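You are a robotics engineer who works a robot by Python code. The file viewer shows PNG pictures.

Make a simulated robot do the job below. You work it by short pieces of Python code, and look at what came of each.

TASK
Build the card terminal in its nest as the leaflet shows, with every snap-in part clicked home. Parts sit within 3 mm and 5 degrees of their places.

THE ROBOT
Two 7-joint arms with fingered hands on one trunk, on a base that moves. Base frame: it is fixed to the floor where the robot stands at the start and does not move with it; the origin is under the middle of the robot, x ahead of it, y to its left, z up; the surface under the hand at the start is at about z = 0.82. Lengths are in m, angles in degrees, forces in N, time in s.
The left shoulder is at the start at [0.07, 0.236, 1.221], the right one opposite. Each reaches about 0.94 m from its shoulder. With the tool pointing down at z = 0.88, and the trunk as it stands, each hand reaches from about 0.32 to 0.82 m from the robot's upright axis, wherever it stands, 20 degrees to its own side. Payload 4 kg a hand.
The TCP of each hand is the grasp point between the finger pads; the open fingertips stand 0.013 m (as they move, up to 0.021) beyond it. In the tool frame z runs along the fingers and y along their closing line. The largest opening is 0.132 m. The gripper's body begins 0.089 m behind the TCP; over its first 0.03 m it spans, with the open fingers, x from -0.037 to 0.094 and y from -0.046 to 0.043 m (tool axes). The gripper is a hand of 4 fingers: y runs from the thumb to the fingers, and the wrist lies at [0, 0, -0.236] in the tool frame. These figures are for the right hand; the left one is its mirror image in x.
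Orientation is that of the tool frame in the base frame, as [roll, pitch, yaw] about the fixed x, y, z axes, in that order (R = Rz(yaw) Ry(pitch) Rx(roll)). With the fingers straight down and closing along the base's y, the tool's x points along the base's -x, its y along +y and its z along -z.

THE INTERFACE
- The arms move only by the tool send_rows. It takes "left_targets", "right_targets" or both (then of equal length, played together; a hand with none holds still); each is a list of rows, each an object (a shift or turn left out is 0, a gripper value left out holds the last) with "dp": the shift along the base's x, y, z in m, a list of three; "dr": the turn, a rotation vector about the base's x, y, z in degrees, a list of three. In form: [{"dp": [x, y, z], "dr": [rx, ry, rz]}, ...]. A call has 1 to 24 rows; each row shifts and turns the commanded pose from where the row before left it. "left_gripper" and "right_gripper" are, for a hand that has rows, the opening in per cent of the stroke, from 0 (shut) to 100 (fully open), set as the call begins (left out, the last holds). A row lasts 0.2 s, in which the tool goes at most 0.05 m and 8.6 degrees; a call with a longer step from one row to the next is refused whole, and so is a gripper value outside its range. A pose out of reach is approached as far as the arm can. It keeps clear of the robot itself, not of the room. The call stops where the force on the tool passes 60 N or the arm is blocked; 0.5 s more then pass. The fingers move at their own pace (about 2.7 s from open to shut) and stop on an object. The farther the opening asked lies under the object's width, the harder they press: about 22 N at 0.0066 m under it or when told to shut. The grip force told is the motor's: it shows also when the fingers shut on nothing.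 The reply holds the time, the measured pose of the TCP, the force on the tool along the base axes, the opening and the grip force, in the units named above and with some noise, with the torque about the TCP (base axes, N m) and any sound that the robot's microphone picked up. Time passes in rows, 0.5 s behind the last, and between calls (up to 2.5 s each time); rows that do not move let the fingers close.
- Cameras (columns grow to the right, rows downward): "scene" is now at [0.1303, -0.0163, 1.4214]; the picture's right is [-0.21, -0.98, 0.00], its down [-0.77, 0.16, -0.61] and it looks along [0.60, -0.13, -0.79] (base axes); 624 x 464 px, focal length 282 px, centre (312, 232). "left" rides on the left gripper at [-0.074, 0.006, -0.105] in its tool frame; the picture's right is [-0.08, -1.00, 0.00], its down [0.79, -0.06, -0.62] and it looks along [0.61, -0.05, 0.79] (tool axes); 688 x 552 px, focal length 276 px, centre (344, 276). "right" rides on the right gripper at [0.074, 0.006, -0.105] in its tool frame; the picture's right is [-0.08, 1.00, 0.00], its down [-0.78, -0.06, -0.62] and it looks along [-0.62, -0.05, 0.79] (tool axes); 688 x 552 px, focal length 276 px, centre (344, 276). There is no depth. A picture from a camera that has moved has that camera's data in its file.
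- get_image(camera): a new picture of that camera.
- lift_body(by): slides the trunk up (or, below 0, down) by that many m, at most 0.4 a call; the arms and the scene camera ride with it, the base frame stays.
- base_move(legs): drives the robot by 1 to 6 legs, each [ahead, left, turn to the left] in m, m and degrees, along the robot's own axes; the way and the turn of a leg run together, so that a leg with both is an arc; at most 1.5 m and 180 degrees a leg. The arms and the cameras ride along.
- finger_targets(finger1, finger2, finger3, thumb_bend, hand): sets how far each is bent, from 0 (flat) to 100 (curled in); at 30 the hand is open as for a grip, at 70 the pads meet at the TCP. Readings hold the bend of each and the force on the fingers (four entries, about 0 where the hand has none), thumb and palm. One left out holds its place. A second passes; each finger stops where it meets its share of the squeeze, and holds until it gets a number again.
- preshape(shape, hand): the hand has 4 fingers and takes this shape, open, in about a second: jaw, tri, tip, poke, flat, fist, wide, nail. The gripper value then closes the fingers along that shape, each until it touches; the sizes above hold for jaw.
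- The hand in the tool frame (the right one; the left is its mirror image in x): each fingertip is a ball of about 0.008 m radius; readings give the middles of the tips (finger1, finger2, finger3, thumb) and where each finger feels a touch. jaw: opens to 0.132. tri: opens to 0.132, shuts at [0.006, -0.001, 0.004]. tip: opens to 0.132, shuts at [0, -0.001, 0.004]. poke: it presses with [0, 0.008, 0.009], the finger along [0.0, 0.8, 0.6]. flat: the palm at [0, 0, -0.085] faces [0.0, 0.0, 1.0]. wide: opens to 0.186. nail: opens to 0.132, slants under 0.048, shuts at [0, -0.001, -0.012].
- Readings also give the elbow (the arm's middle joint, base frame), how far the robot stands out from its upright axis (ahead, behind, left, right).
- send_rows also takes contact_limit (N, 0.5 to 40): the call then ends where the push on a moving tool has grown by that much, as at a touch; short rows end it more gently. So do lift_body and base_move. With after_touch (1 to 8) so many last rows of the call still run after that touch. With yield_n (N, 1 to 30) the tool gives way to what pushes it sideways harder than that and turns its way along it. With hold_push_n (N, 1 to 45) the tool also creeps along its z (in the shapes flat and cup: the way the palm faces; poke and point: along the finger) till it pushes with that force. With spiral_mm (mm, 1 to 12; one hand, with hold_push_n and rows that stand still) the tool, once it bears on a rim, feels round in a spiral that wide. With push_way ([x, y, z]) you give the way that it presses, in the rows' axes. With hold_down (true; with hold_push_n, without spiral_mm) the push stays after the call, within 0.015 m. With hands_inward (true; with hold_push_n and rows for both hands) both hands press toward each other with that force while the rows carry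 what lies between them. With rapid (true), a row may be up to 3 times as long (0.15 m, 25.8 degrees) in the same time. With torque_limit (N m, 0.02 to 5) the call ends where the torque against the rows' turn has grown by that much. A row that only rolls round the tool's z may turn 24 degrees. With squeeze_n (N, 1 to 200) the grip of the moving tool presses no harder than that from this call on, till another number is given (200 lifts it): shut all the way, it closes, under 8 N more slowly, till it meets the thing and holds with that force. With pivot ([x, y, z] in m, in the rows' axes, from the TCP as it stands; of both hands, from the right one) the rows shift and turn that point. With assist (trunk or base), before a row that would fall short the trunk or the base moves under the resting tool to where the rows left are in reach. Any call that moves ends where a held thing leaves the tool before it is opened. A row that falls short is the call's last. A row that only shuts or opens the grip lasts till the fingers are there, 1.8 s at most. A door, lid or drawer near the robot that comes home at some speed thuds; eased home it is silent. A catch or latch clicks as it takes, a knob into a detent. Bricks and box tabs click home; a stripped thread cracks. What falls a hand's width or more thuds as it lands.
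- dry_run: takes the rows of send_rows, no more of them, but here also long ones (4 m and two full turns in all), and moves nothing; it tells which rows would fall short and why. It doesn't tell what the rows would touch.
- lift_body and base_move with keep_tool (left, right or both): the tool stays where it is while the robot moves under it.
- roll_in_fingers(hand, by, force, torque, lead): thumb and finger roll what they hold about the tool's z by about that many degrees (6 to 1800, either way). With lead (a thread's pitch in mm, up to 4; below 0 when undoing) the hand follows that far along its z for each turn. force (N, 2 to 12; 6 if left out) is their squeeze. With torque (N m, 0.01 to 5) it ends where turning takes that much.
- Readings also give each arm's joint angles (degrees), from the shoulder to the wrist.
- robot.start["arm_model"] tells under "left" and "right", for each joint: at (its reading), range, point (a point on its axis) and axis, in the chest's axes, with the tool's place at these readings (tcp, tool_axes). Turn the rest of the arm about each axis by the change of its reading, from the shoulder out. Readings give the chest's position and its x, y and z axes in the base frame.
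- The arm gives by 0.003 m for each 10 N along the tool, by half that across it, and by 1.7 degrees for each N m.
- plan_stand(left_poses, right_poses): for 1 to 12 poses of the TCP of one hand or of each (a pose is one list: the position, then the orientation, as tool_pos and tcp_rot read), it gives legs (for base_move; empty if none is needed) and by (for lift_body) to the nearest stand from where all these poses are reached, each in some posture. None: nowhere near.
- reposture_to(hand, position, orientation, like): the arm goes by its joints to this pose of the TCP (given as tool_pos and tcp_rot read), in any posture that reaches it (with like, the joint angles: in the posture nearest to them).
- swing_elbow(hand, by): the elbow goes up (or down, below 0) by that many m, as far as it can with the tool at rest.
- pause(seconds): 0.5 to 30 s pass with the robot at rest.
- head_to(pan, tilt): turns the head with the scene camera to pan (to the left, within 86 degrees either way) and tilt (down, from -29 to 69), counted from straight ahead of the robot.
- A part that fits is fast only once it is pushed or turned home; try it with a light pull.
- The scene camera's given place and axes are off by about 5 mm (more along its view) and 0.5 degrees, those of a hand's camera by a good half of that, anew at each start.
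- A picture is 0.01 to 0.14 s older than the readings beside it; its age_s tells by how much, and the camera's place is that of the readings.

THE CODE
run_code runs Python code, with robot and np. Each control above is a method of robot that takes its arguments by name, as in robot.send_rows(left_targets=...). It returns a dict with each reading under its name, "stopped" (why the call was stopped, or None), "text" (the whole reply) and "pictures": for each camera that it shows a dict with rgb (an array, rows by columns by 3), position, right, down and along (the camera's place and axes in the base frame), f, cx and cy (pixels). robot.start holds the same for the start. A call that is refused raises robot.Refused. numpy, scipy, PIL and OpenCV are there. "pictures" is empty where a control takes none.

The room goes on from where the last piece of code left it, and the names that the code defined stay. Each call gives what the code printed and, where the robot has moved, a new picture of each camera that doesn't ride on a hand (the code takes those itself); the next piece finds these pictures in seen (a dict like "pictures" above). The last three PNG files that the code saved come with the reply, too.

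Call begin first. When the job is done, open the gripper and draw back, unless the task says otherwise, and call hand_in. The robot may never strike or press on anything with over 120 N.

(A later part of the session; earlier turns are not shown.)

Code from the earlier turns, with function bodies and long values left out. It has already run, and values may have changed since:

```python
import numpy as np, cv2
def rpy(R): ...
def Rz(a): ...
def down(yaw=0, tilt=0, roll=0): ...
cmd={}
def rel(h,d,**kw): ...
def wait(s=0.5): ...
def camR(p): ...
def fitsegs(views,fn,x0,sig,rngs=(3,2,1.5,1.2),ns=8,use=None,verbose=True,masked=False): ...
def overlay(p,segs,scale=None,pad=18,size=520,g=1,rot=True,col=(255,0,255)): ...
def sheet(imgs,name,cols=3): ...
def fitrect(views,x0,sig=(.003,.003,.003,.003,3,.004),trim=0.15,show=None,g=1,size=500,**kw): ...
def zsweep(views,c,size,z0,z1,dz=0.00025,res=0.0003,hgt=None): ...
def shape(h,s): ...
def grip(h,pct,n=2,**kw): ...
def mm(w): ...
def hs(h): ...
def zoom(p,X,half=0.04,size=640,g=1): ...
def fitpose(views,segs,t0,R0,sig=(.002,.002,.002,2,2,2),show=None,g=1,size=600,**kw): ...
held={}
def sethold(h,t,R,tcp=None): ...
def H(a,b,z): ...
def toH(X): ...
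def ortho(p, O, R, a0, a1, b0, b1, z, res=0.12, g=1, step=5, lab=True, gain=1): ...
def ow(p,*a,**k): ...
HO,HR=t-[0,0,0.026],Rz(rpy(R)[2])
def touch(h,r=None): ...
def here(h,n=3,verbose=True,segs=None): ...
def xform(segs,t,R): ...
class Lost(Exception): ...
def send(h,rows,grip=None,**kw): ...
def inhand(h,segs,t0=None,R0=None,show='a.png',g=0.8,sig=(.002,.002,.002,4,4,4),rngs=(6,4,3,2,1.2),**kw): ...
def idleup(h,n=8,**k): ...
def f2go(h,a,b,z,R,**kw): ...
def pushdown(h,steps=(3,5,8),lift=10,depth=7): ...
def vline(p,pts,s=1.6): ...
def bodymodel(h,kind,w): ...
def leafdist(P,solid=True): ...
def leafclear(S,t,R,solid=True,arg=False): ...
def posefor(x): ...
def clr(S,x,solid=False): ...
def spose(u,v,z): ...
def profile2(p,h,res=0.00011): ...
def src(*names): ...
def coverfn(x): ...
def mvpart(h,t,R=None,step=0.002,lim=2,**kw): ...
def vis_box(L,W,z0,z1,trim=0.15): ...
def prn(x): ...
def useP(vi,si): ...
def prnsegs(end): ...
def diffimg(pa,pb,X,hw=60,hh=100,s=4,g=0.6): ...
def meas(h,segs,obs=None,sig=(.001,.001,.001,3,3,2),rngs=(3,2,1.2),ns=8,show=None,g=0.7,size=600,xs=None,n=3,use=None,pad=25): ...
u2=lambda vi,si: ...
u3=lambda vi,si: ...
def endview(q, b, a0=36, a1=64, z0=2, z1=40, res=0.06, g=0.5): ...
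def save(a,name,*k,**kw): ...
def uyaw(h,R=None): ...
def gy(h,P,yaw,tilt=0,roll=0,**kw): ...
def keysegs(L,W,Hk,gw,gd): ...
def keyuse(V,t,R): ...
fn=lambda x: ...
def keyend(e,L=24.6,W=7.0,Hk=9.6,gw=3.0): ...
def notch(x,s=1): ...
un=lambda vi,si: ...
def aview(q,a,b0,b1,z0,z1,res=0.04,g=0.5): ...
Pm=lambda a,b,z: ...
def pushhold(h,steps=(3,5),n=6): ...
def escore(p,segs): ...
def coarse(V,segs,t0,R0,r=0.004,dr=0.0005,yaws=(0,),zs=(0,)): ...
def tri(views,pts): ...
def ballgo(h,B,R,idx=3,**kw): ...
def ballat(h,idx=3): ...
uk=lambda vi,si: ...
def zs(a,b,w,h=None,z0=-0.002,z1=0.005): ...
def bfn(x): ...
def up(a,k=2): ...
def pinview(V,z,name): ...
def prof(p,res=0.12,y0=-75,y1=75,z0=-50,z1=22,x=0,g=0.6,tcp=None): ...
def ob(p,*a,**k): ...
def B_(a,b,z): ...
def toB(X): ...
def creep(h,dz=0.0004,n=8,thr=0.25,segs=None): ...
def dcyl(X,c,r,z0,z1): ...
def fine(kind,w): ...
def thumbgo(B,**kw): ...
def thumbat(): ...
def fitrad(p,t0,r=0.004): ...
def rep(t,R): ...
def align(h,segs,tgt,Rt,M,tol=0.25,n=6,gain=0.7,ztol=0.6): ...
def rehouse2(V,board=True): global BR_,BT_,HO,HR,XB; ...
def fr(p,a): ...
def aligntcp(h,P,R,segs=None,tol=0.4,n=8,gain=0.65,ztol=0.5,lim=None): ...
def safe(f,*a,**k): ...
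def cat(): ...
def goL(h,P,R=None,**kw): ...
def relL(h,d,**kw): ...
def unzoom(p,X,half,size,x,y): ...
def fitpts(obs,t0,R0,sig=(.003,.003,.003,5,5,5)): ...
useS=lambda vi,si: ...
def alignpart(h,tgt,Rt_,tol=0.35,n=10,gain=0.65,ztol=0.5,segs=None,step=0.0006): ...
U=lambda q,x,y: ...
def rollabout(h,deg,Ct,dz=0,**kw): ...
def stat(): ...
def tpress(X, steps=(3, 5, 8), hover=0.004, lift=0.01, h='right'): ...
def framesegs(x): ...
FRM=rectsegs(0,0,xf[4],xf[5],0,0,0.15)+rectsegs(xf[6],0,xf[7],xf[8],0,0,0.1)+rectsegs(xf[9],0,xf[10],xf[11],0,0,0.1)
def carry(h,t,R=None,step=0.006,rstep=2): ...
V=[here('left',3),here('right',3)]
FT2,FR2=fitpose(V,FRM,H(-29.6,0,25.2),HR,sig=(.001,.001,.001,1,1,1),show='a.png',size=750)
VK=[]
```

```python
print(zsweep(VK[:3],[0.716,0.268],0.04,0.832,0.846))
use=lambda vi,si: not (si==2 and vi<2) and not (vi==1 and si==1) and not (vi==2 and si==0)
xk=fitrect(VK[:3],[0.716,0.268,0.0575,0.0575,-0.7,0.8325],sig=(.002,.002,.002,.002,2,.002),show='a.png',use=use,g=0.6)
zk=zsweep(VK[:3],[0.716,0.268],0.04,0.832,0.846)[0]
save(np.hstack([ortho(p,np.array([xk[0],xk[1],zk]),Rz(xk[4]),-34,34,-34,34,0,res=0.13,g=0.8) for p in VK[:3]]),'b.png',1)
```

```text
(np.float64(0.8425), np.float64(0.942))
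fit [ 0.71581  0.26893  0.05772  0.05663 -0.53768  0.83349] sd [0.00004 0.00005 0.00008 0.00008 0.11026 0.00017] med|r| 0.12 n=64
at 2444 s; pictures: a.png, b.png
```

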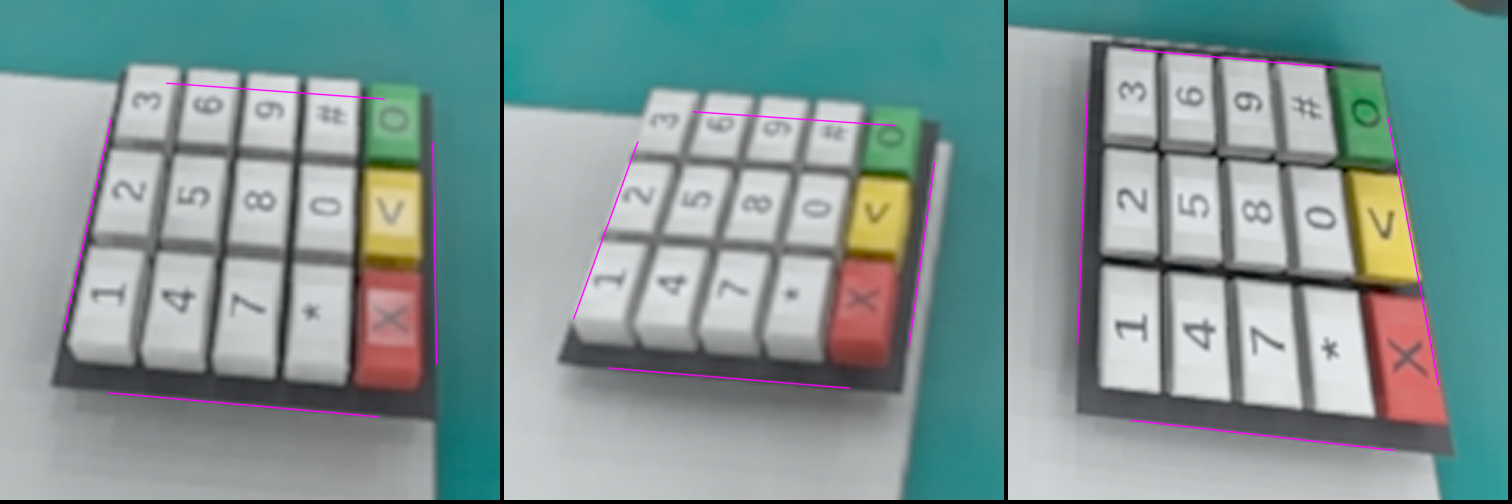

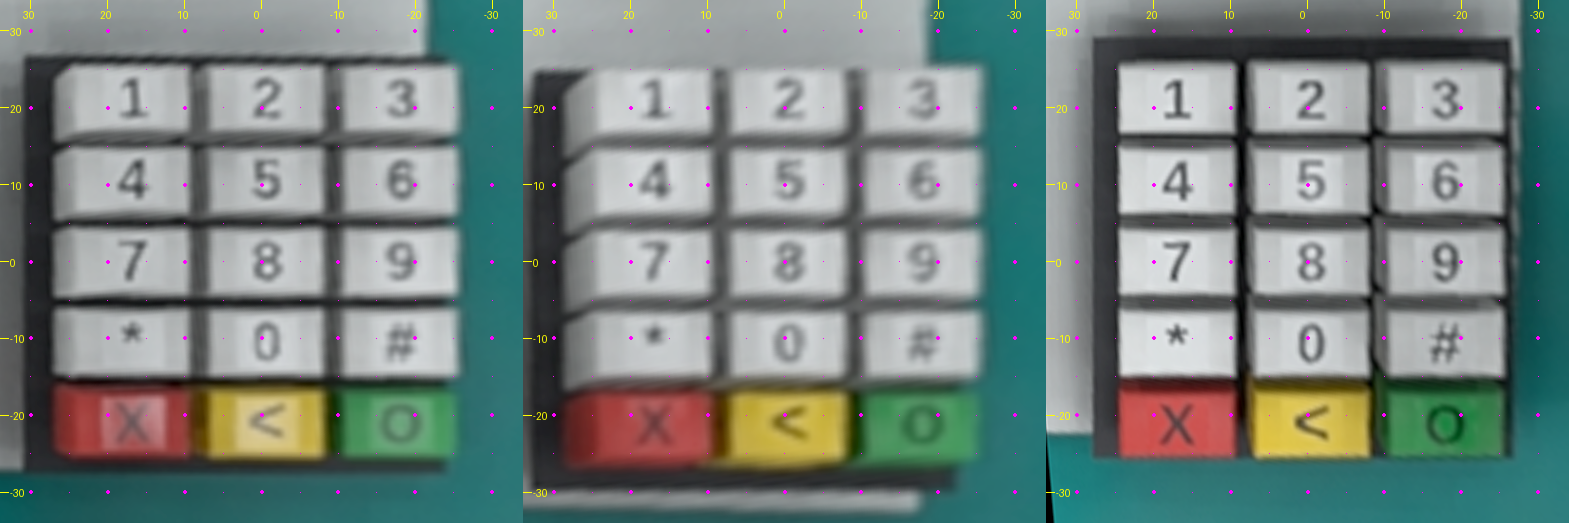

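```python
def kpsegs(hd=4.5,hw=7.5,pa=10.55,pb=17.4,zt=-0.3):
    S=[];tag=[]
    m=lambda *v:np.array(v)/1000
    for c in (-1,0,1):
        for r,sg in ((2,1),(1,1),(0,1),(-1,-1),(-2,-1)):
            S.append((m(r*pa+sg*hd,c*pb-5,zt),m(r*pa+sg*hd,c*pb+5,zt))); tag.append('row')
        for r in range(-2,3):
            S.append((m(r*pa-3,c*pb-hw,zt-0.3),m(r*pa+3,c*pb-hw,zt-0.3))); tag.append('L')
            S.append((m(r*pa-3,c*pb+hw,zt-0.3),m(r*pa+3,c*pb+hw,zt-0.3))); tag.append('R')
    S.append((m(-22,28.75,-11.3),m(22,28.75,-11.3))); tag.append('L')
    S.append((m(-22,-28.75,-11.3),m(22,-28.75,-11.3))); tag.append('R')
    return S,tag
KP,KT=kpsegs()
fn=lambda x:xform(kpsegs(*x[4:])[0],x[:3],Rz(x[3]))
x=fitsegs([VK[0],VK[1]],fn,[0.7158,0.2683,0.8425,-0.6,4.5,7.5,10.55,17.4],[.001,.001,.0005,1,.3,.1,.1,.2],rngs=(1.5,1.2,1),ns=4,use=lambda vi,si:KT[si]!='R' and (vi==0 or KT[si]=='L'))
KP,KT=kpsegs(*x[4:]); KT0=x[:3].copy(); KR0=Rz(x[3])
KW=[s for s,g in zip(xform(KP,KT0,KR0),KT) if g!='R']
sheet([overlay(p,KW,size=600) for p in VK[:2]],'a.png')
```

```text
fit [ 0.71581  0.26771  0.84244 -0.62771  4.22597  7.16554 10.5854  17.49739] sd [0.00003 0.0001  0.00021 0.06466 0.04886 0.08941 0.03722 0.03647] med|r| 0.07 n=188
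at 2444 s; pictures: a.png
```

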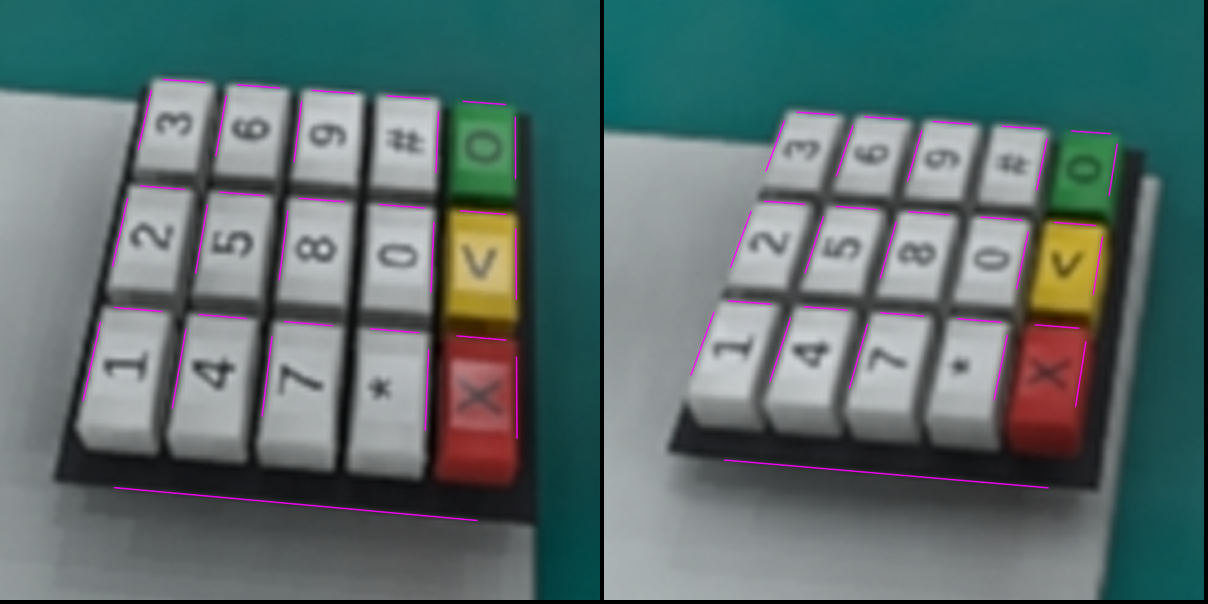

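```python
KP,KT=kpsegs(4.25,7.5,10.585,17.5); KP=KP[:-2]; KT=KT[:-2]
KT0=np.array([0.7158,0.26805,0.84244]); KW=[s for s,g in zip(xform(KP,KT0,KR0),KT) if g!='R']
Rg=KR0@down(90,0,0.8); Pg=KT0+KR0@np.array([-0.0008,0,0.0022])
goL('left',[0.76,0.28,0.89],Rg); goL('left',Pg+[0,0,0.03],Rg)
grip('left',mm(66),8,squeeze_n=8); hs('left')
aligntcp('left',Pg+[0,0,0.016],Rg,segs=KW,tol=0.5,n=3)
r=goL('left',Pg+[0,0,0.002],Rg,step=0.002,contact_limit=1.2); print(r['ok'])
aligntcp('left',Pg,Rg,segs=KW,tol=0.4,n=4,ztol=0.4)
p=here('left',3,True,KW); print((KR0.T@(cmd['left'][0]-KT0)*1e3).round(2)); hs('left')
save(zoom(p,KT0,0.06,800),'a.png',1)
```

```text
left jaw w 0.0658 gf 0.1 ff [0.0, 0.0, 0.1, 0.0, 0.1, 0.0] tips [[-22.8, 41.0, 5.0], [0.1, 40.7, 5.5], [23.1, 40.7, 5.4], [-0.3, -43.0, 4.1]]
aligned err [ 0.37 -0.11  1.09] after 2 [ 1.2   0.19 89.23]
True
aligned err [-0.06  0.23 -0.03] after 2 [ 0.79  0.19 89.32]
left loc: pts 1/2 edges 97 corr [0.3 0.6 0.8] sd [0.05 0.16 0.2 ] tcp [0.7149 0.2683 0.8446] [ 0.79  0.19 89.32]
[-0.85  0.25  2.21]
    left jaw w 0.0658 gf 0.1 ff [0.0, 0.0, 0.0, 0.1, 0.0, 0.0] tips [[-22.8, 41.0, 5.0], [0.1, 40.7, 5.5], [23.1, 40.7, 5.4], [-0.3, -43.0, 4.1]]
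at 2461 s; pictures: scene, a.png
```

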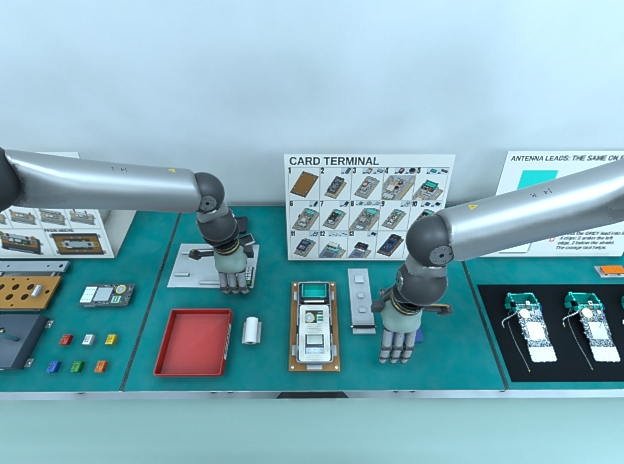

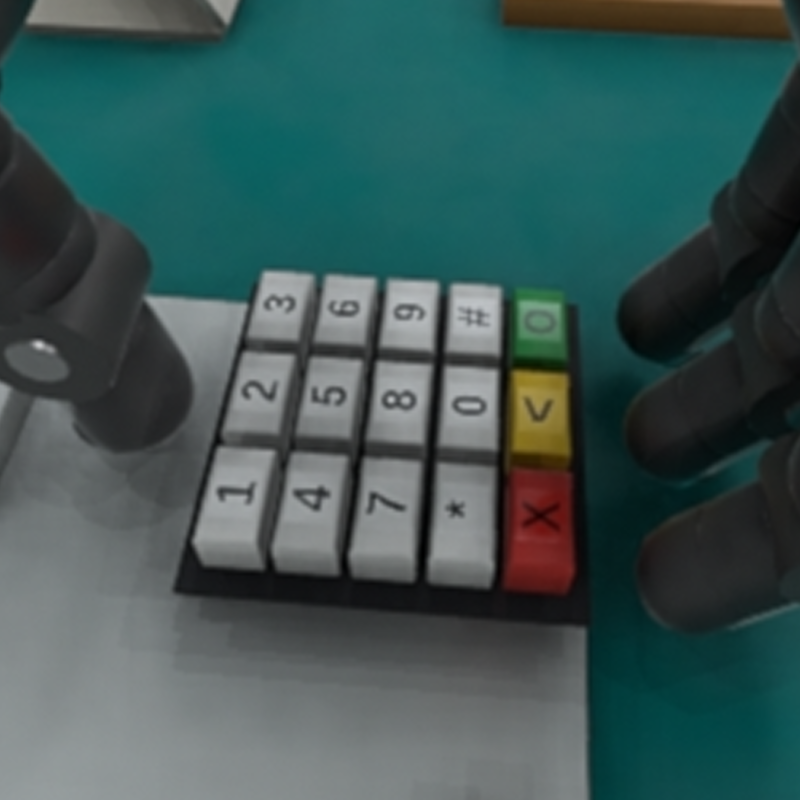

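```python
relL('left',[0.0004,0,-0.0003])
safe(lambda:grip('left',mm(35),8,squeeze_n=8)); wait(0.5); hs('left'); touch('left')
p=here('left',3,True)
KL=[s for s,g in zip(KP,KT) if g!='R']
t,R=fitpose([p],KL,KT0,KR0,sig=(.002,.002,.0005,1,1,2),show='a.png',size=700,rngs=(2,1.5,1),ns=4); sethold('left',t,R); print(held['left'][0]*1e3)
```

```text
left jaw w 0.0484 gf 4.5 ff [1.7, 1.8, 1.9, 0.0, 4.7, 0.0] tips [[-22.6, 31.2, 5.4], [-0.9, 30.8, 4.8], [22.6, 32.2, 4.8], [-0.1, -33.8, 4.0]]
    ['left_mean force: [-0.17, 0.25, 2.72]', 'left_touch: [[-0.0226, 0.0254, 0.0079], [-0.0003, 0.0257, 0.0081], [0.0228, 0.0262, 0.0081], [-0.0002, -0.028, 0.0075]]']
left loc: pts 1/2 edges 18 corr [ 0.7 -0.1 -0.2] sd [0.23 0.69 0.39] tcp [0.7153 0.2685 0.8455] [ 0.8   0.2  89.31]
pose [0.7157 0.2682 0.8423] [-0.01  0.13 -0.71] moved [-0.11  0.16 -0.13] [-0.01  0.13 -0.08]
[ 0.2465 -0.4332  3.2092]
at 2465 s; pictures: scene, a.png
```

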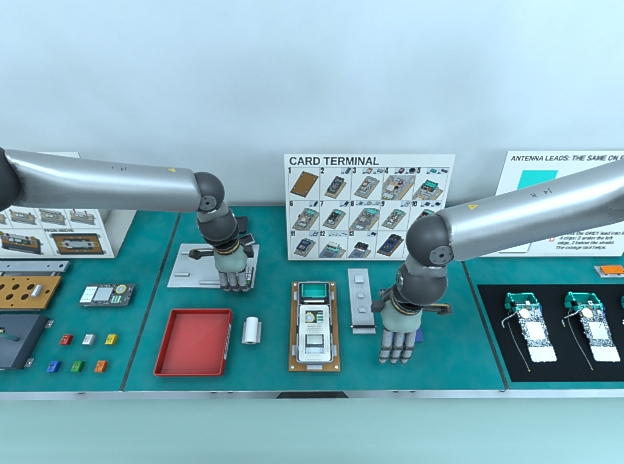

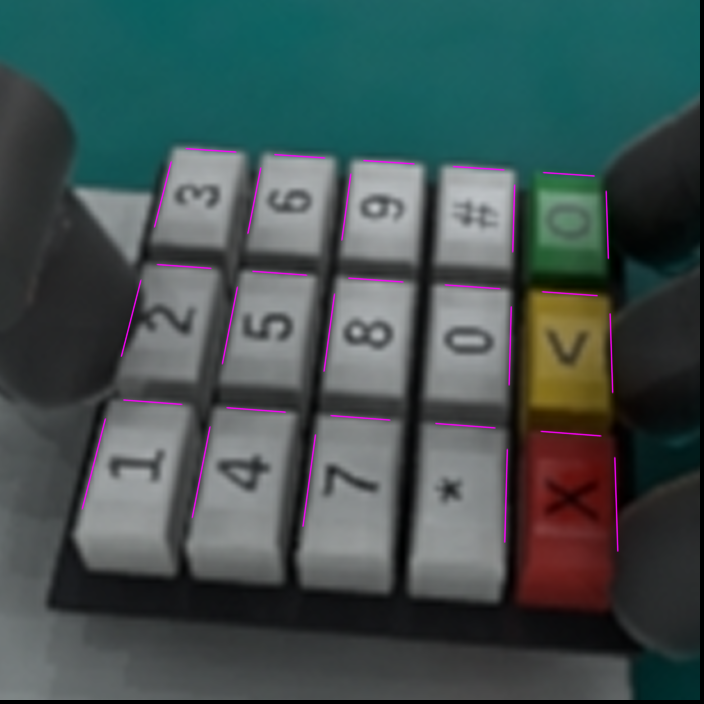

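```python
def kmeas(h='left',obs=None,show=None):
    use=lambda vi,si: KT[si]!=('R' if (vi==0)==(h=='left') else 'L')
    V,t,R=meas(h,KP,obs=obs,sig=(.0015,.0015,.0015,3,3,2),rngs=(2,1.5,1),ns=4,use=use,show=show,g=1); print('   held',(held[h][0]*1e3).round(2)); return V,t,R
try:
    rel('left',[0,0,0.003],step=0.001,quiet=True); wait(0.5); hs('left'); touch('left'); kmeas()
    rows=[{'dp':d} for d in [[0,0,0.003],[0,0,-0.003],[0,0.003,0],[0,-0.003,0],[0,-0.003,0],[0,0.003,0],[0.002,0,0.002],[-0.002,0,-0.002]]]
    for k in range(2):
        r=send('left',rows); wait(0.5); touch('left'); kmeas(show='a.png')
except Lost as e: print(e)
hs('left')
```

```text
left jaw w 0.0468 gf 7.9 ff [2.5, 2.7, 2.8, 0.0, 7.9, 0.0] tips [[-22.6, 31.2, 5.4], [-0.9, 30.8, 4.8], [22.7, 30.8, 5.4], [-0.3, -33.1, 2.6]]
    ['left_mean force: [-0.02, 0.07, -0.39]', 'left_touch: [[-0.0228, 0.0251, 0.0062], [0.0007, 0.0248, 0.0073], [0.0226, 0.025, 0.0057], [0.0002, -0.0274, 0.0051]]']
   part H [127.31 198.22  14.43] rpy [-0.53 -0.39 -0.71] | slip [-0.23 -0.06 -0.56] [-0.5 -0.5  0.1] | tcp [127.2 198.5  18.2] ff [2.4, 2.8, 2.6, 0.0, 8.0, 0.0]
   held [ 0.3  -0.21  3.77]
    ['left_mean force: [0.12, 0.22, -0.41]', 'left_touch: [[-0.0229, 0.0258, 0.0064], [0.0, 0.0254, 0.0079], [0.0235, 0.0254, 0.0062], [0.0002, -0.027, 0.0045]]']
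   part H [126.86 198.63  14.44] rpy [-0.55 -0.41 -0.71] | slip [ 0.   -0.02 -0.03] [-0. -0. -0.] | tcp [126.7 199.   18.2] ff [2.5, 2.8, 2.7, 0.1, 7.9, 0.0]
   held [ 0.32 -0.21  3.8 ]
    ['left_mean force: [0.0, 0.0, -0.43]', 'left_touch: [[-0.0231, 0.0252, 0.0062], [-0.0001, 0.0266, 0.0072], [0.0235, 0.0247, 0.0051], [-0.0005, -0.0271, 0.005]]']
   part H [127.08 198.52  14.54] rpy [-1.32 -0.13 -0.64] | slip [0.13 0.11 0.21] [-0.8  0.3  0.1] | tcp [126.8 198.7  18.1] ff [2.2, 3.0, 3.1, 0.1, 8.2, 0.1]
   held [ 0.21 -0.34  3.59]
    left jaw w 0.0474 gf 8.1 ff [2.2, 3.0, 3.1, 0.1, 8.2, 0.1] tips [[-22.6, 31.2, 5.4], [-0.9, 30.8, 4.8], [23.3, 31.4, 3.8], [-0.3, -33.1, 2.6]]
at 2473 s; pictures: scene, a.png
```

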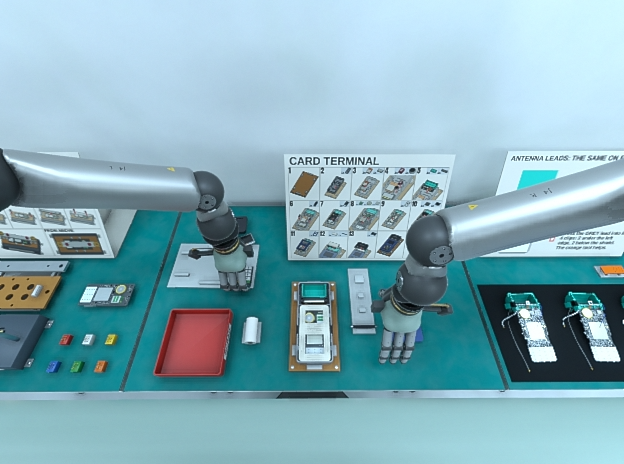

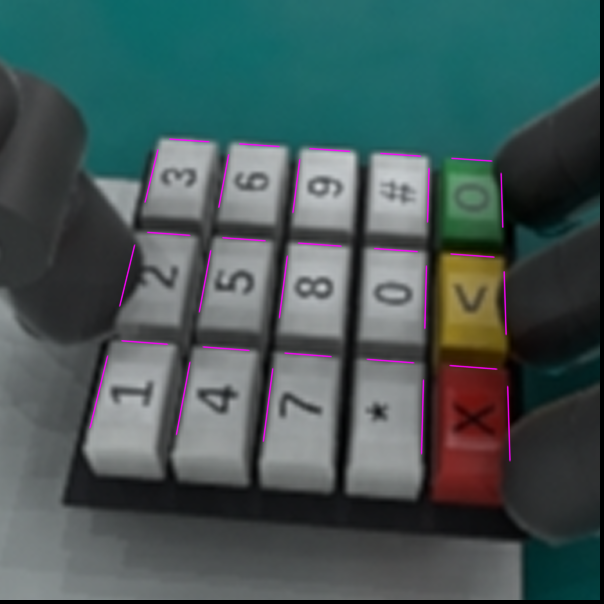

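```python
try:
    r=rel('left',[0,0,-0.004],step=0.0007,contact_limit=1.0,quiet=True)
except Lost as e: print(e)
safe(lambda:grip('left',mm(60),4)); wait(0.5); hs('left')
p=here('left',3,True)
KT1,KR1=fitpose([p],KL,KT0,KR0,sig=(.002,.002,.0003,.5,.5,2),rngs=(2,1.5,1),ns=4); KR1=Rz(rpy(KR1)[2]); KW=xform(KL,KT1,KR1)
Rg=KR1@down(90,0,2.6); Pg=KT1+KR1@np.array([-0.0005,0,0.0013])
aligntcp('left',Pg,Rg,segs=KW,tol=0.4,n=5,ztol=0.3); hs('left')
safe(lambda:grip('left',mm(35),8,squeeze_n=6)); wait(0.5); hs('left'); touch('left')
p=here('left',3,True)
t,R=fitpose([p],KL,KT1,KR1,sig=(.002,.002,.0005,1,1,2),rngs=(2,1.5,1),ns=4); sethold('left',t,R); print(held['left'][0]*1e3)
try:
    rel('left',[0,0,0.003],step=0.001,quiet=True); wait(0.5); hs('left'); touch('left'); kmeas(show='a.png')
except Lost as e: print(e)
```

```text
>> stopped in row 4 (left hand): the force on the tool changed by as much as was asked; the commanded pose now lies on the row's line, as far along as the tool got
    left jaw w 0.0594 gf 0.1 ff [0.0, 0.0, 0.1, 0.0, 0.0, 0.0] tips [[-22.9, 36.8, 5.4], [-0.1, 38.1, 5.0], [23.1, 37.9, 4.8], [-0.5, -40.0, 4.4]]
left loc: pts 2/3 edges 17 corr [ 0.3  0.2 -0.5] sd [0.23 0.68 0.38] tcp [0.7157 0.2675 0.8454] [ 0.6   0.29 89.41]
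pose [0.7161 0.2671 0.8414] [-0.2  -0.07 -0.41] moved [ 0.26 -0.99 -0.99] [-0.2  -0.07  0.22]
aligned err [0.45 0.28 0.27] after 4 [ 2.31 -0.1  89.88]
    left jaw w 0.0599 gf 0.0 ff [0.1, 0.0, 0.0, 0.0, 0.0, 0.1] tips [[-22.9, 36.8, 5.4], [-0.1, 38.1, 5.0], [23.1, 37.9, 4.8], [-0.5, -40.0, 4.4]]
    left jaw w 0.0492 gf 5.3 ff [1.8, 1.4, 1.6, 0.1, 4.4, 0.0] tips [[-22.7, 32.0, 4.5], [0.5, 31.5, 4.8], [22.8, 33.4, 4.6], [0.0, -34.0, 3.7]]
    ['left_mean force: [-0.08, 0.43, 3.11]', 'left_touch: [[-0.0225, 0.0269, 0.0069], [0.0, 0.0269, 0.008], [0.0223, 0.0268, 0.0085], [-0.0003, -0.0295, 0.009]]']
left loc: pts 1/3 edges 16 corr [ 0.5  0.4 -0.5] sd [0.26 0.69 0.39] tcp [0.7158 0.2663 0.8439] [ 2.29 -0.1  89.9 ]
pose [0.7151 0.2664 0.8413] [-0.02  0.19 -0.29] moved [-0.97 -0.66 -0.11] [-0.02  0.19  0.12]
[-0.1041  0.576   2.5828]
    left jaw w 0.0462 gf 6.2 ff [1.7, 2.1, 1.5, 0.1, 5.2, 0.0] tips [[-23.0, 31.0, 5.6], [0.1, 31.3, 5.1], [22.7, 31.3, 5.3], [0.0, -34.4, 3.1]]
    ['left_mean force: [-0.01, -0.06, 0.1]', 'left_touch: [[-0.0226, 0.0251, 0.0074], [0.0001, 0.0249, 0.0063], [0.0228, 0.0255, 0.0059], [0.0002, -0.0264, 0.0052]]']
   part H [127.08 197.99  13.99] rpy [-0.49  1.64 -0.35] | slip [ 0.95  0.07 -1.38] [-0.7  1.3  0.1] | tcp [126.8 197.8  17.9] ff [1.6, 2.0, 1.5, 0.0, 5.2, 0.0]
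   held [-0.18 -0.43  3.92]
at 2488 s; pictures: scene, a.png
```

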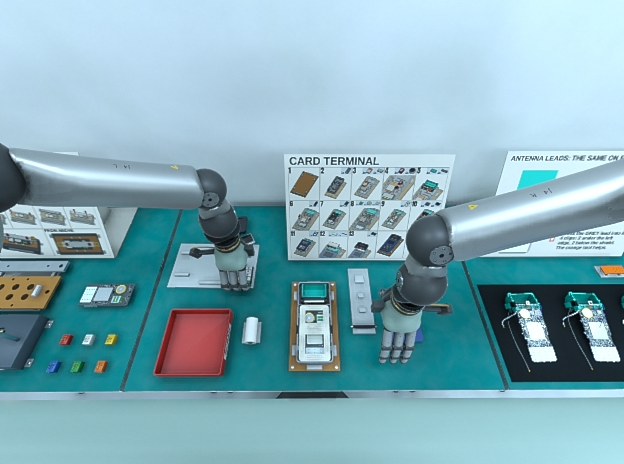

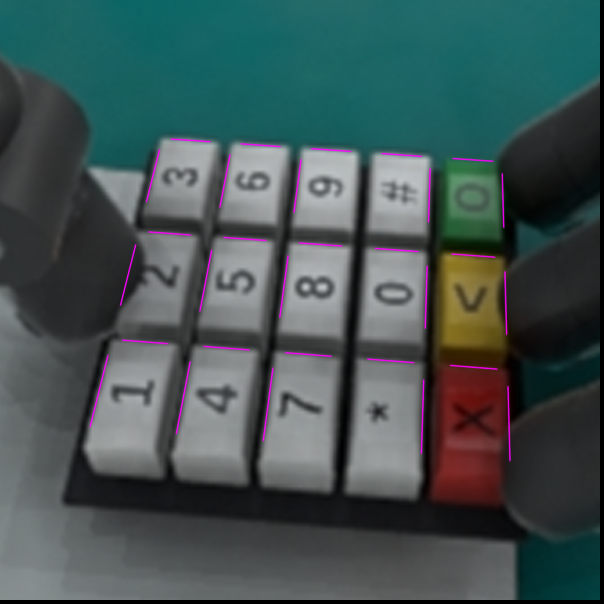

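```python
try:
    r=rel('left',[0,0,-0.004],step=0.0007,contact_limit=1.0,quiet=True)
except Lost as e: print(e)
safe(lambda:grip('left',mm(59),4)); wait(0.5); hs('left')
p=here('left',3,True)
KT1,KR1=fitpose([p],KL,KT1,KR1,sig=(.002,.002,.0003,.5,.5,2),rngs=(2,1.5,1),ns=4); KR1=Rz(rpy(KR1)[2]); KW=xform(KL,KT1,KR1)
Rg=KR1@down(90,0,1.0); Pg=KT1+KR1@np.array([-0.0005,0,0.0024])
aligntcp('left',Pg,Rg,segs=KW,tol=0.4,n=5,ztol=0.3); hs('left')
safe(lambda:grip('left',mm(40),10,squeeze_n=3.5)); wait(0.5); hs('left'); touch('left')
p=here('left',3,True)
t,R=fitpose([p],KL,KT1,KR1,sig=(.002,.002,.0005,1,1,2),rngs=(2,1.5,1),ns=4); sethold('left',t,R); print(held['left'][0]*1e3)
try:
    rel('left',[0,0,0.003],step=0.001,quiet=True); wait(0.5); hs('left'); touch('left'); kmeas(show='a.png')
except Lost as e: print(e)
```

```text
>> stopped in row 2 (left hand): the force on the tool changed by as much as was asked; the commanded pose now lies on the row's line, as far along as the tool got
    left jaw w 0.0589 gf 0.0 ff [0.1, 0.0, 0.0, 0.0, 0.0, 0.0] tips [[-22.6, 37.3, 4.8], [0.2, 37.3, 4.4], [22.9, 37.3, 4.6], [-0.4, -39.9, 3.6]]
left loc: pts 1/2 edges 17 corr [-0.   0.  -0.2] sd [0.24 0.69 0.39] tcp [0.7155 0.2676 0.8465] [ 2.3 -0.1 89.9]
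pose [0.7155 0.2675 0.8418] [-0.29 -0.08 -0.08] moved [-0.52  0.43  0.35] [-0.29 -0.08  0.32]
aligned err [-0.33  0.41 -0.58] after 4 [ 1.31 -0.19 89.84]
    left jaw w 0.0589 gf 0.2 ff [0.0, 0.0, 0.0, 0.0, 0.1, 0.0] tips [[-22.6, 37.3, 4.8], [0.2, 37.3, 4.4], [22.9, 37.3, 4.6], [-0.4, -39.9, 3.6]]
    left jaw w 0.0499 gf 3.2 ff [1.4, 1.1, 1.0, 0.0, 2.3, 0.1] tips [[-23.1, 31.8, 5.0], [0.0, 33.9, 5.3], [22.6, 33.0, 5.4], [0.1, -33.7, 2.5]]
    ['left_mean force: [-0.22, 0.43, 2.56]', 'left_touch: [[-0.0229, 0.0276, 0.0089], [-0.0007, 0.0269, 0.0094], [0.023, 0.028, 0.0088], [-0.0001, -0.0291, 0.0092]]']
left loc: pts 2/3 edges 15 corr [ 0.7 -0.3  0.6] sd [0.25 0.68 0.38] tcp [0.7157 0.2673 0.8446] [ 1.3  -0.19 89.81]
pose [0.7153 0.2671 0.8417] [-0.1   0.02 -0.22] moved [-0.19 -0.43 -0.06] [-0.1   0.02 -0.14]
[0.2834 0.3249 2.8234]
    left jaw w 0.0483 gf 3.3 ff [0.8, 0.6, 1.0, 0.1, 2.3, 0.1] tips [[-23.1, 31.8, 5.0], [-0.1, 32.1, 5.1], [23.4, 31.2, 5.0], [0.1, -33.7, 2.5]]
    ['left_mean force: [-0.5, -0.09, -0.11]', 'left_touch: [[-0.0229, 0.0263, 0.0066], [0.0001, 0.0239, 0.0059], [0.0225, 0.0259, 0.0067], [-0.0001, -0.0276, 0.0049]]']
   part H [126.14 197.61  14.17] rpy [-0.15  0.36 -0.07] | slip [ 0.64  0.08 -1.  ] [-0.1  0.4  0. ] | tcp [125.9 197.8  18. ] ff [0.8, 0.6, 1.1, 0.0, 2.3, 0.0]
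   held [ 0.2  -0.34  3.81]
at 2504 s; pictures: scene, a.png
```

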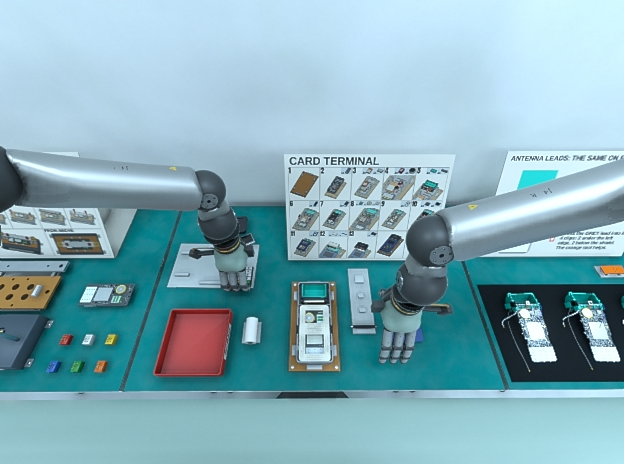

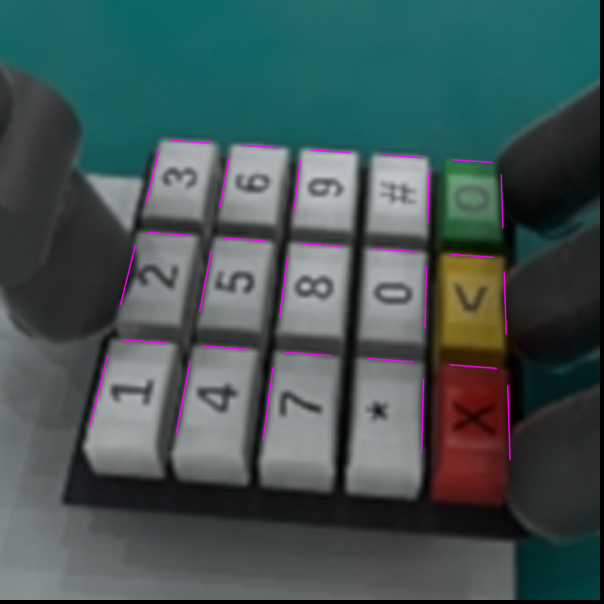

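```python
try:
    grip('left',mm(35),3,squeeze_n=5); kmeas()
    rows=[{'dp':d} for d in [[0,0,0.006],[0,0,-0.006],[0,0.004,0],[0,-0.004,0],[0,-0.004,0],[0,0.004,0],[0.003,0,0.003],[-0.003,0,-0.003]]]*3
    for k in range(3):
        r=send('left',rows); wait(0.5); touch('left'); kmeas()
except Lost as e: print(e)
hs('left')
```

```text
part H [126.82 197.4   13.55] rpy [-0.11  1.02 -0.13] | slip [ 0.36 -0.15 -0.47] [0.  0.5 0. ] | tcp [126.2 197.7  17.8] ff [1.9, 1.4, 2.0, 0.0, 5.1, 0.0]
   held [ 0.36 -0.71  4.26]
    ['left_mean force: [-0.03, 0.54, 0.07]', 'left_touch: [[-0.0229, 0.0248, 0.0071], [-0.0001, 0.0248, 0.0054], [0.023, 0.0245, 0.0062], [-0.0001, -0.0273, 0.0048]]']
   part H [126.85 197.33  13.61] rpy [-0.12  1.05 -0.15] | slip [ 0.01  0.   -0.01] [-0.  0. -0.] | tcp [126.2 197.7  17.9] ff [1.9, 1.5, 2.1, 0.0, 5.0, 0.1]
   held [ 0.36 -0.72  4.27]
    ['left_mean force: [0.14, -0.13, -0.42]', 'left_touch: [[-0.0225, 0.0257, 0.0071], [-0.0004, 0.0247, 0.006], [0.0233, 0.0246, 0.0055], [-0.0002, -0.0267, 0.0056]]']
   part H [127.06 196.98  13.83] rpy [-0.11  0.87 -0.23] | slip [ 0.  0. -0.] [ 0. -0.  0.] | tcp [126.4 197.3  18.1] ff [1.8, 1.4, 2.1, 0.0, 5.2, 0.1]
   held [ 0.35 -0.72  4.28]
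    ['left_mean force: [0.17, -0.23, -0.38]', 'left_touch: [[-0.0226, 0.0251, 0.0064], [0.0002, 0.0247, 0.006], [0.0228, 0.025, 0.0062], [0.0003, -0.0268, 0.005]]']
   part H [126.61 197.33  13.67] rpy [-0.33  0.63 -0.03] | slip [-0.33  0.19  0.19] [-0.2 -0.2  0.1] | tcp [126.3 197.5  17.8] ff [1.4, 1.4, 2.1, 0.0, 4.6, 0.0]
   held [ 0.16 -0.38  4.09]
    left jaw w 0.0467 gf 4.8 ff [1.4, 1.4, 2.1, 0.0, 4.6, 0.0] tips [[-23.5, 30.5, 4.7], [-0.4, 31.3, 5.1], [23.4, 31.2, 5.0], [-0.4, -34.5, 3.8]]
at 2523 s; pictures: scene
```

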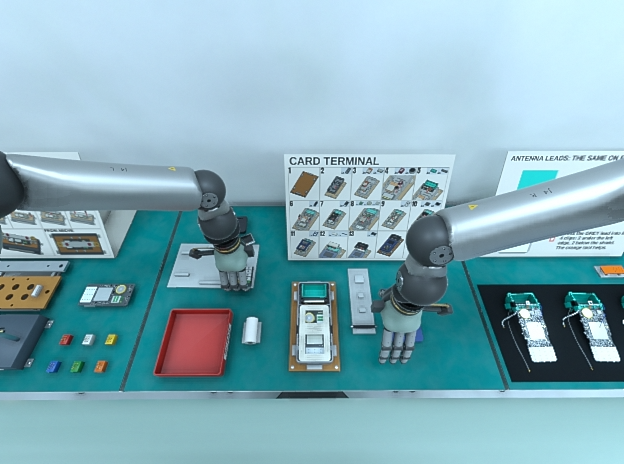

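```python
try:
    carry('left',[0.716,0.267,0.849],Rz(0),step=0.002); carry('left',[0.69,0.17,0.849],step=0.005); wait(0.5); kmeas()
    carry('left',[0.66,0.16,0.876],step=0.003); wait(0.5); kmeas()
    carry('left',H(-57.4,0,46),HR,step=0.005); wait(0.5); V,t,R=kmeas(obs='right',show='a.png'); touch('left')
except Lost as e: print(e)
```

```text
part H [100.2   99.15  20.01] rpy [-0.22  0.21 -0.07] | slip [0.03 0.06 0.12] [ 0.1 -0.  -0. ] | tcp [99.9 99.2 24. ] ff [1.4, 1.2, 2.2, 0.0, 4.5, 0.1]
   held [ 0.1  -0.41  3.97]
   part H [70.76 90.42 46.17] rpy [-0.24  0.22 -0.04] | slip [ 0.01 -0.02 -0.03] [-0.  0.  0.] | tcp [70.4 90.5 50.2] ff [1.4, 1.3, 2.2, 0.0, 4.6, 0.0]
   held [ 0.12 -0.41  4.  ]
   part H [-57.12   0.52  46.78] rpy [ 0.88 -0.08  0.1 ] | slip [-0.    0.34  0.55] [0.2 0.1 0.1] | tcp [-57.5   0.2  50.2] ff [1.4, 1.4, 2.1, 0.1, 4.5, 0.0]
   held [-0.22 -0.41  3.46]
    ['left_mean force: [-0.21, 0.42, -0.23]', 'left_touch: [[-0.0236, 0.0253, 0.006], [0.0005, 0.0255, 0.0058], [0.0226, 0.0247, 0.0056], [0.0003, -0.0269, 0.0051]]']
at 2544 s; pictures: scene, a.png
```

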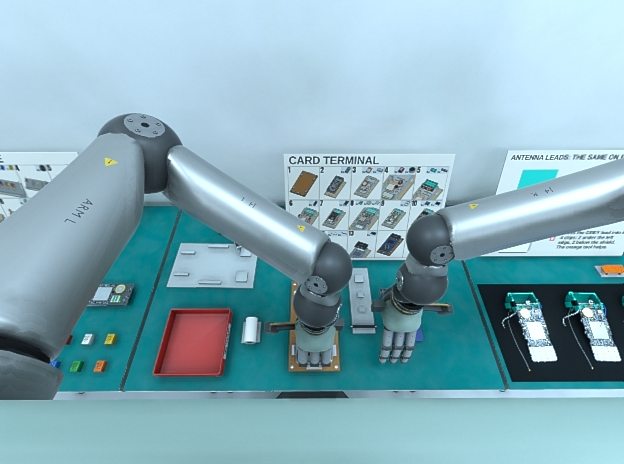

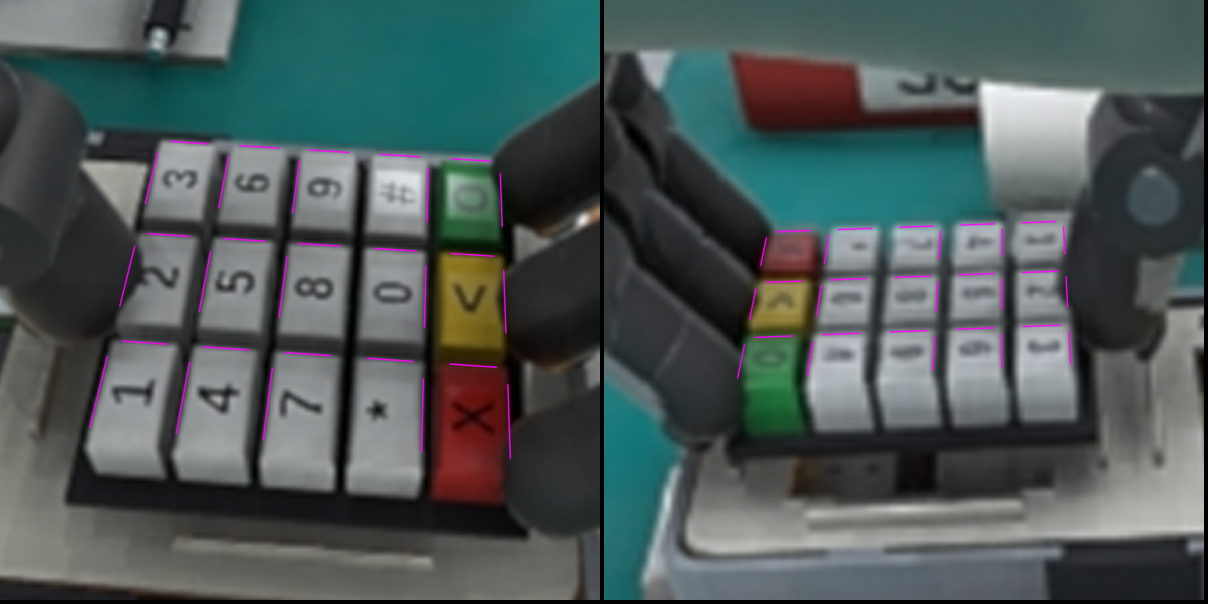

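```python
RK=HR@Rz(-0.25)
try:
    mvpart('left',H(-57.5,0.1,41.5),RK,step=0.001,lim=1.2); wait(0.5); V,t,R=kmeas(obs='right')
    for i in range(3):
        e=toH(t)-[-57.5,0.1,41.5]
        if np.abs(e[:2]).max()<0.35: break
        mvpart('left',t-HR@(e*[0.7,0.7,0.5])/1000,RK,step=0.0006,lim=None); wait(0.5); V,t,R=kmeas(obs='right')
    r=mvpart('left',H(-57.5,0.1,35),RK,step=0.0006,lim=1.0); wait(0.5); touch('left'); V,t,R=kmeas(obs='right')
except Lost as e: print(e)
save(np.hstack([zoom(V[0],H(-57.5,0,28),0.05,750),zoom(V[1],H(-57.5,0,28),0.05,750)]),'a.png',1); hs('left')
```

```text
part H [-57.8    0.62  41.18] rpy [-0.01 -0.44 -0.55] | slip [-0.02 -0.39 -0.58] [ 0.1 -0.2  0. ] | tcp [-58.2   0.8  45.2] ff [1.3, 1.4, 2.1, 0.1, 4.6, 0.1]
   held [ 0.17 -0.39  4.03]
   part H [-57.99   0.74  41.39] rpy [ 0.16  0.1  -0.03] | slip [ 0.05 -0.01 -0.01] [0.1 0.  0. ] | tcp [-58.4   0.9  45.4] ff [1.9, 1.7, 1.9, 0.0, 5.2, 0.0]
   held [ 0.18 -0.45  4.04]
   part H [-57.74   0.04  41.16] rpy [ 0.12  0.16 -0.2 ] | slip [0.13 0.03 0.05] [ 0.4  0.  -0.2] | tcp [-58.3   0.2  45.2] ff [1.8, 1.8, 1.9, 0.0, 5.2, 0.0]
   held [ 0.15 -0.58  3.99]
   >> stopped in row 8 (left hand): the force on the tool changed by as much as was asked; the commanded pose now lies on the row's line, as far along as the tool got
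    ['left_touch: [[-0.0226, 0.0247, 0.0059], [-0.0005, 0.0251, 0.0065], [0.0224, 0.025, 0.0047], [0.0002, -0.0268, 0.0053]]']
    ['left_mean force: [-0.4, -0.15, 0.76]', 'left_touch: [[-0.023, 0.0254, 0.0063], [-0.0002, 0.026, 0.0065], [0.0229, 0.0248, 0.0049], [0.0005, -0.027, 0.0046]]']
   part H [-57.59   0.33  37.45] rpy [-0.33  0.08 -0.28] | slip [ 0.02 -0.27 -0.1 ] [-0.4 -0.1 -0.1] | tcp [-58.1   0.8  41.5] ff [1.4, 2.2, 2.0, 0.0, 5.0, 0.0]
   held [ 0.42 -0.6   4.09]
    left jaw w 0.0466 gf 5.0 ff [1.4, 2.2, 2.0, 0.0, 5.0, 0.0] tips [[-23.5, 30.5, 4.7], [-0.4, 31.3, 5.1], [23.4, 31.2, 5.0], [-0.4, -34.5, 3.8]]
at 2554 s; pictures: scene, a.png
```

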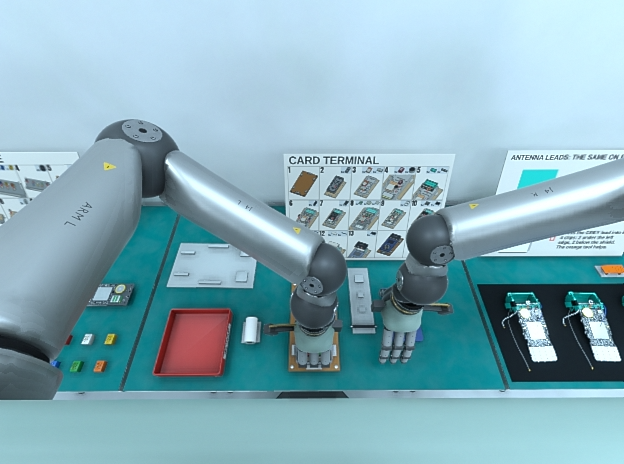

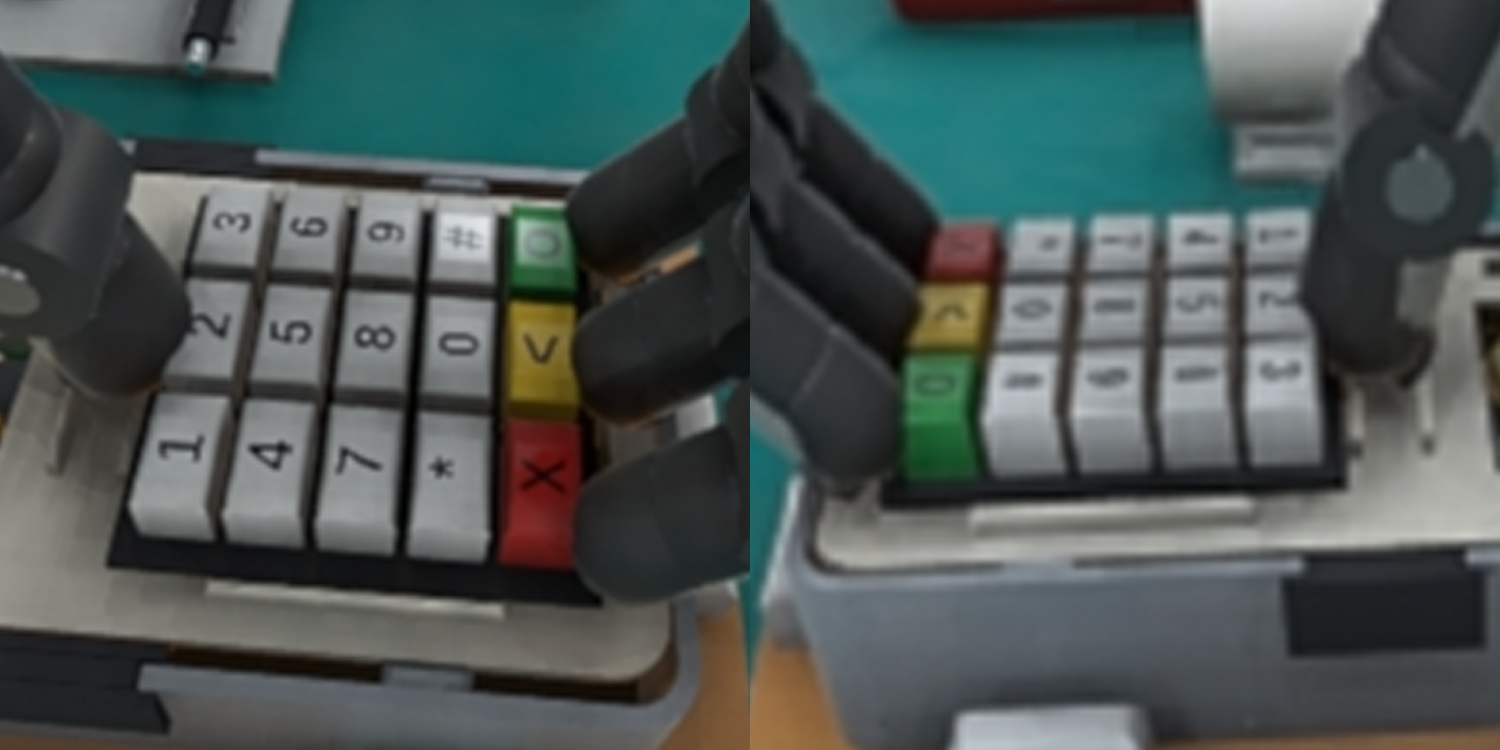

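```python
safe(lambda:grip('left',mm(54),4)); hs('left'); touch('left')
relL('left',[0,0,0.003],step=0.001); safe(lambda:grip('left',mm(62),2)); relL('left',[0,0,0.025],step=0.006); grip('left',100,6); wait(0.5)
V=[here('left',3),here('right',3)]
use=lambda vi,si: KT[si]!=('R' if vi==0 else 'L')
KT2,KR2=fitpose(V,KP,H(-57.5,0.1,36.3),RK,sig=(.001,.001,.001,2,2,1),rngs=(2,1.5,1),ns=4,use=use); print(toH(KT2),rpy(HR.T@KR2))
save(np.hstack([zoom(V[0],H(-57.5,0,28),0.05,750),zoom(V[1],H(-57.5,0,28),0.05,750)]),'a.png',1)
```

```text
left jaw w 0.0536 gf 0.1 ff [0.0, 0.0, 0.0, 0.0, 3.5, 0.0] tips [[-23.4, 36.0, 4.5], [-0.3, 33.7, 5.2], [22.8, 34.6, 4.8], [0.0, -35.6, 3.0]]
    ['left_mean force: [-1.27, 0.08, 0.3]', 'left_touch: [-, -, -, [-0.0049, -0.04, 0.0122]]']
left loc: pts 97/114 edges 87 corr [-1.4  0.4 -0.8] sd [0.09 0.09 0.13] tcp [0.5313 0.0706 0.8993] [ 0.82  0.17 89.83]
right loc: pts 154/176 edges 63 corr [-0.2 -0.7  0.2] sd [0.17 0.13 0.13] tcp [ 0.5653 -0.0999  0.8897] [-0.1  -0.29 90.08]
pose [0.5309 0.07   0.8648] [ 0.75  0.24 -0.19] moved [-0.82  0.32 -0.78] [ 0.76  0.23 -0.02]
[-58.3226   0.4258  35.5181] [ 0.7546  0.2356 -0.2658]
at 2564 s; pictures: scene, a.png
```

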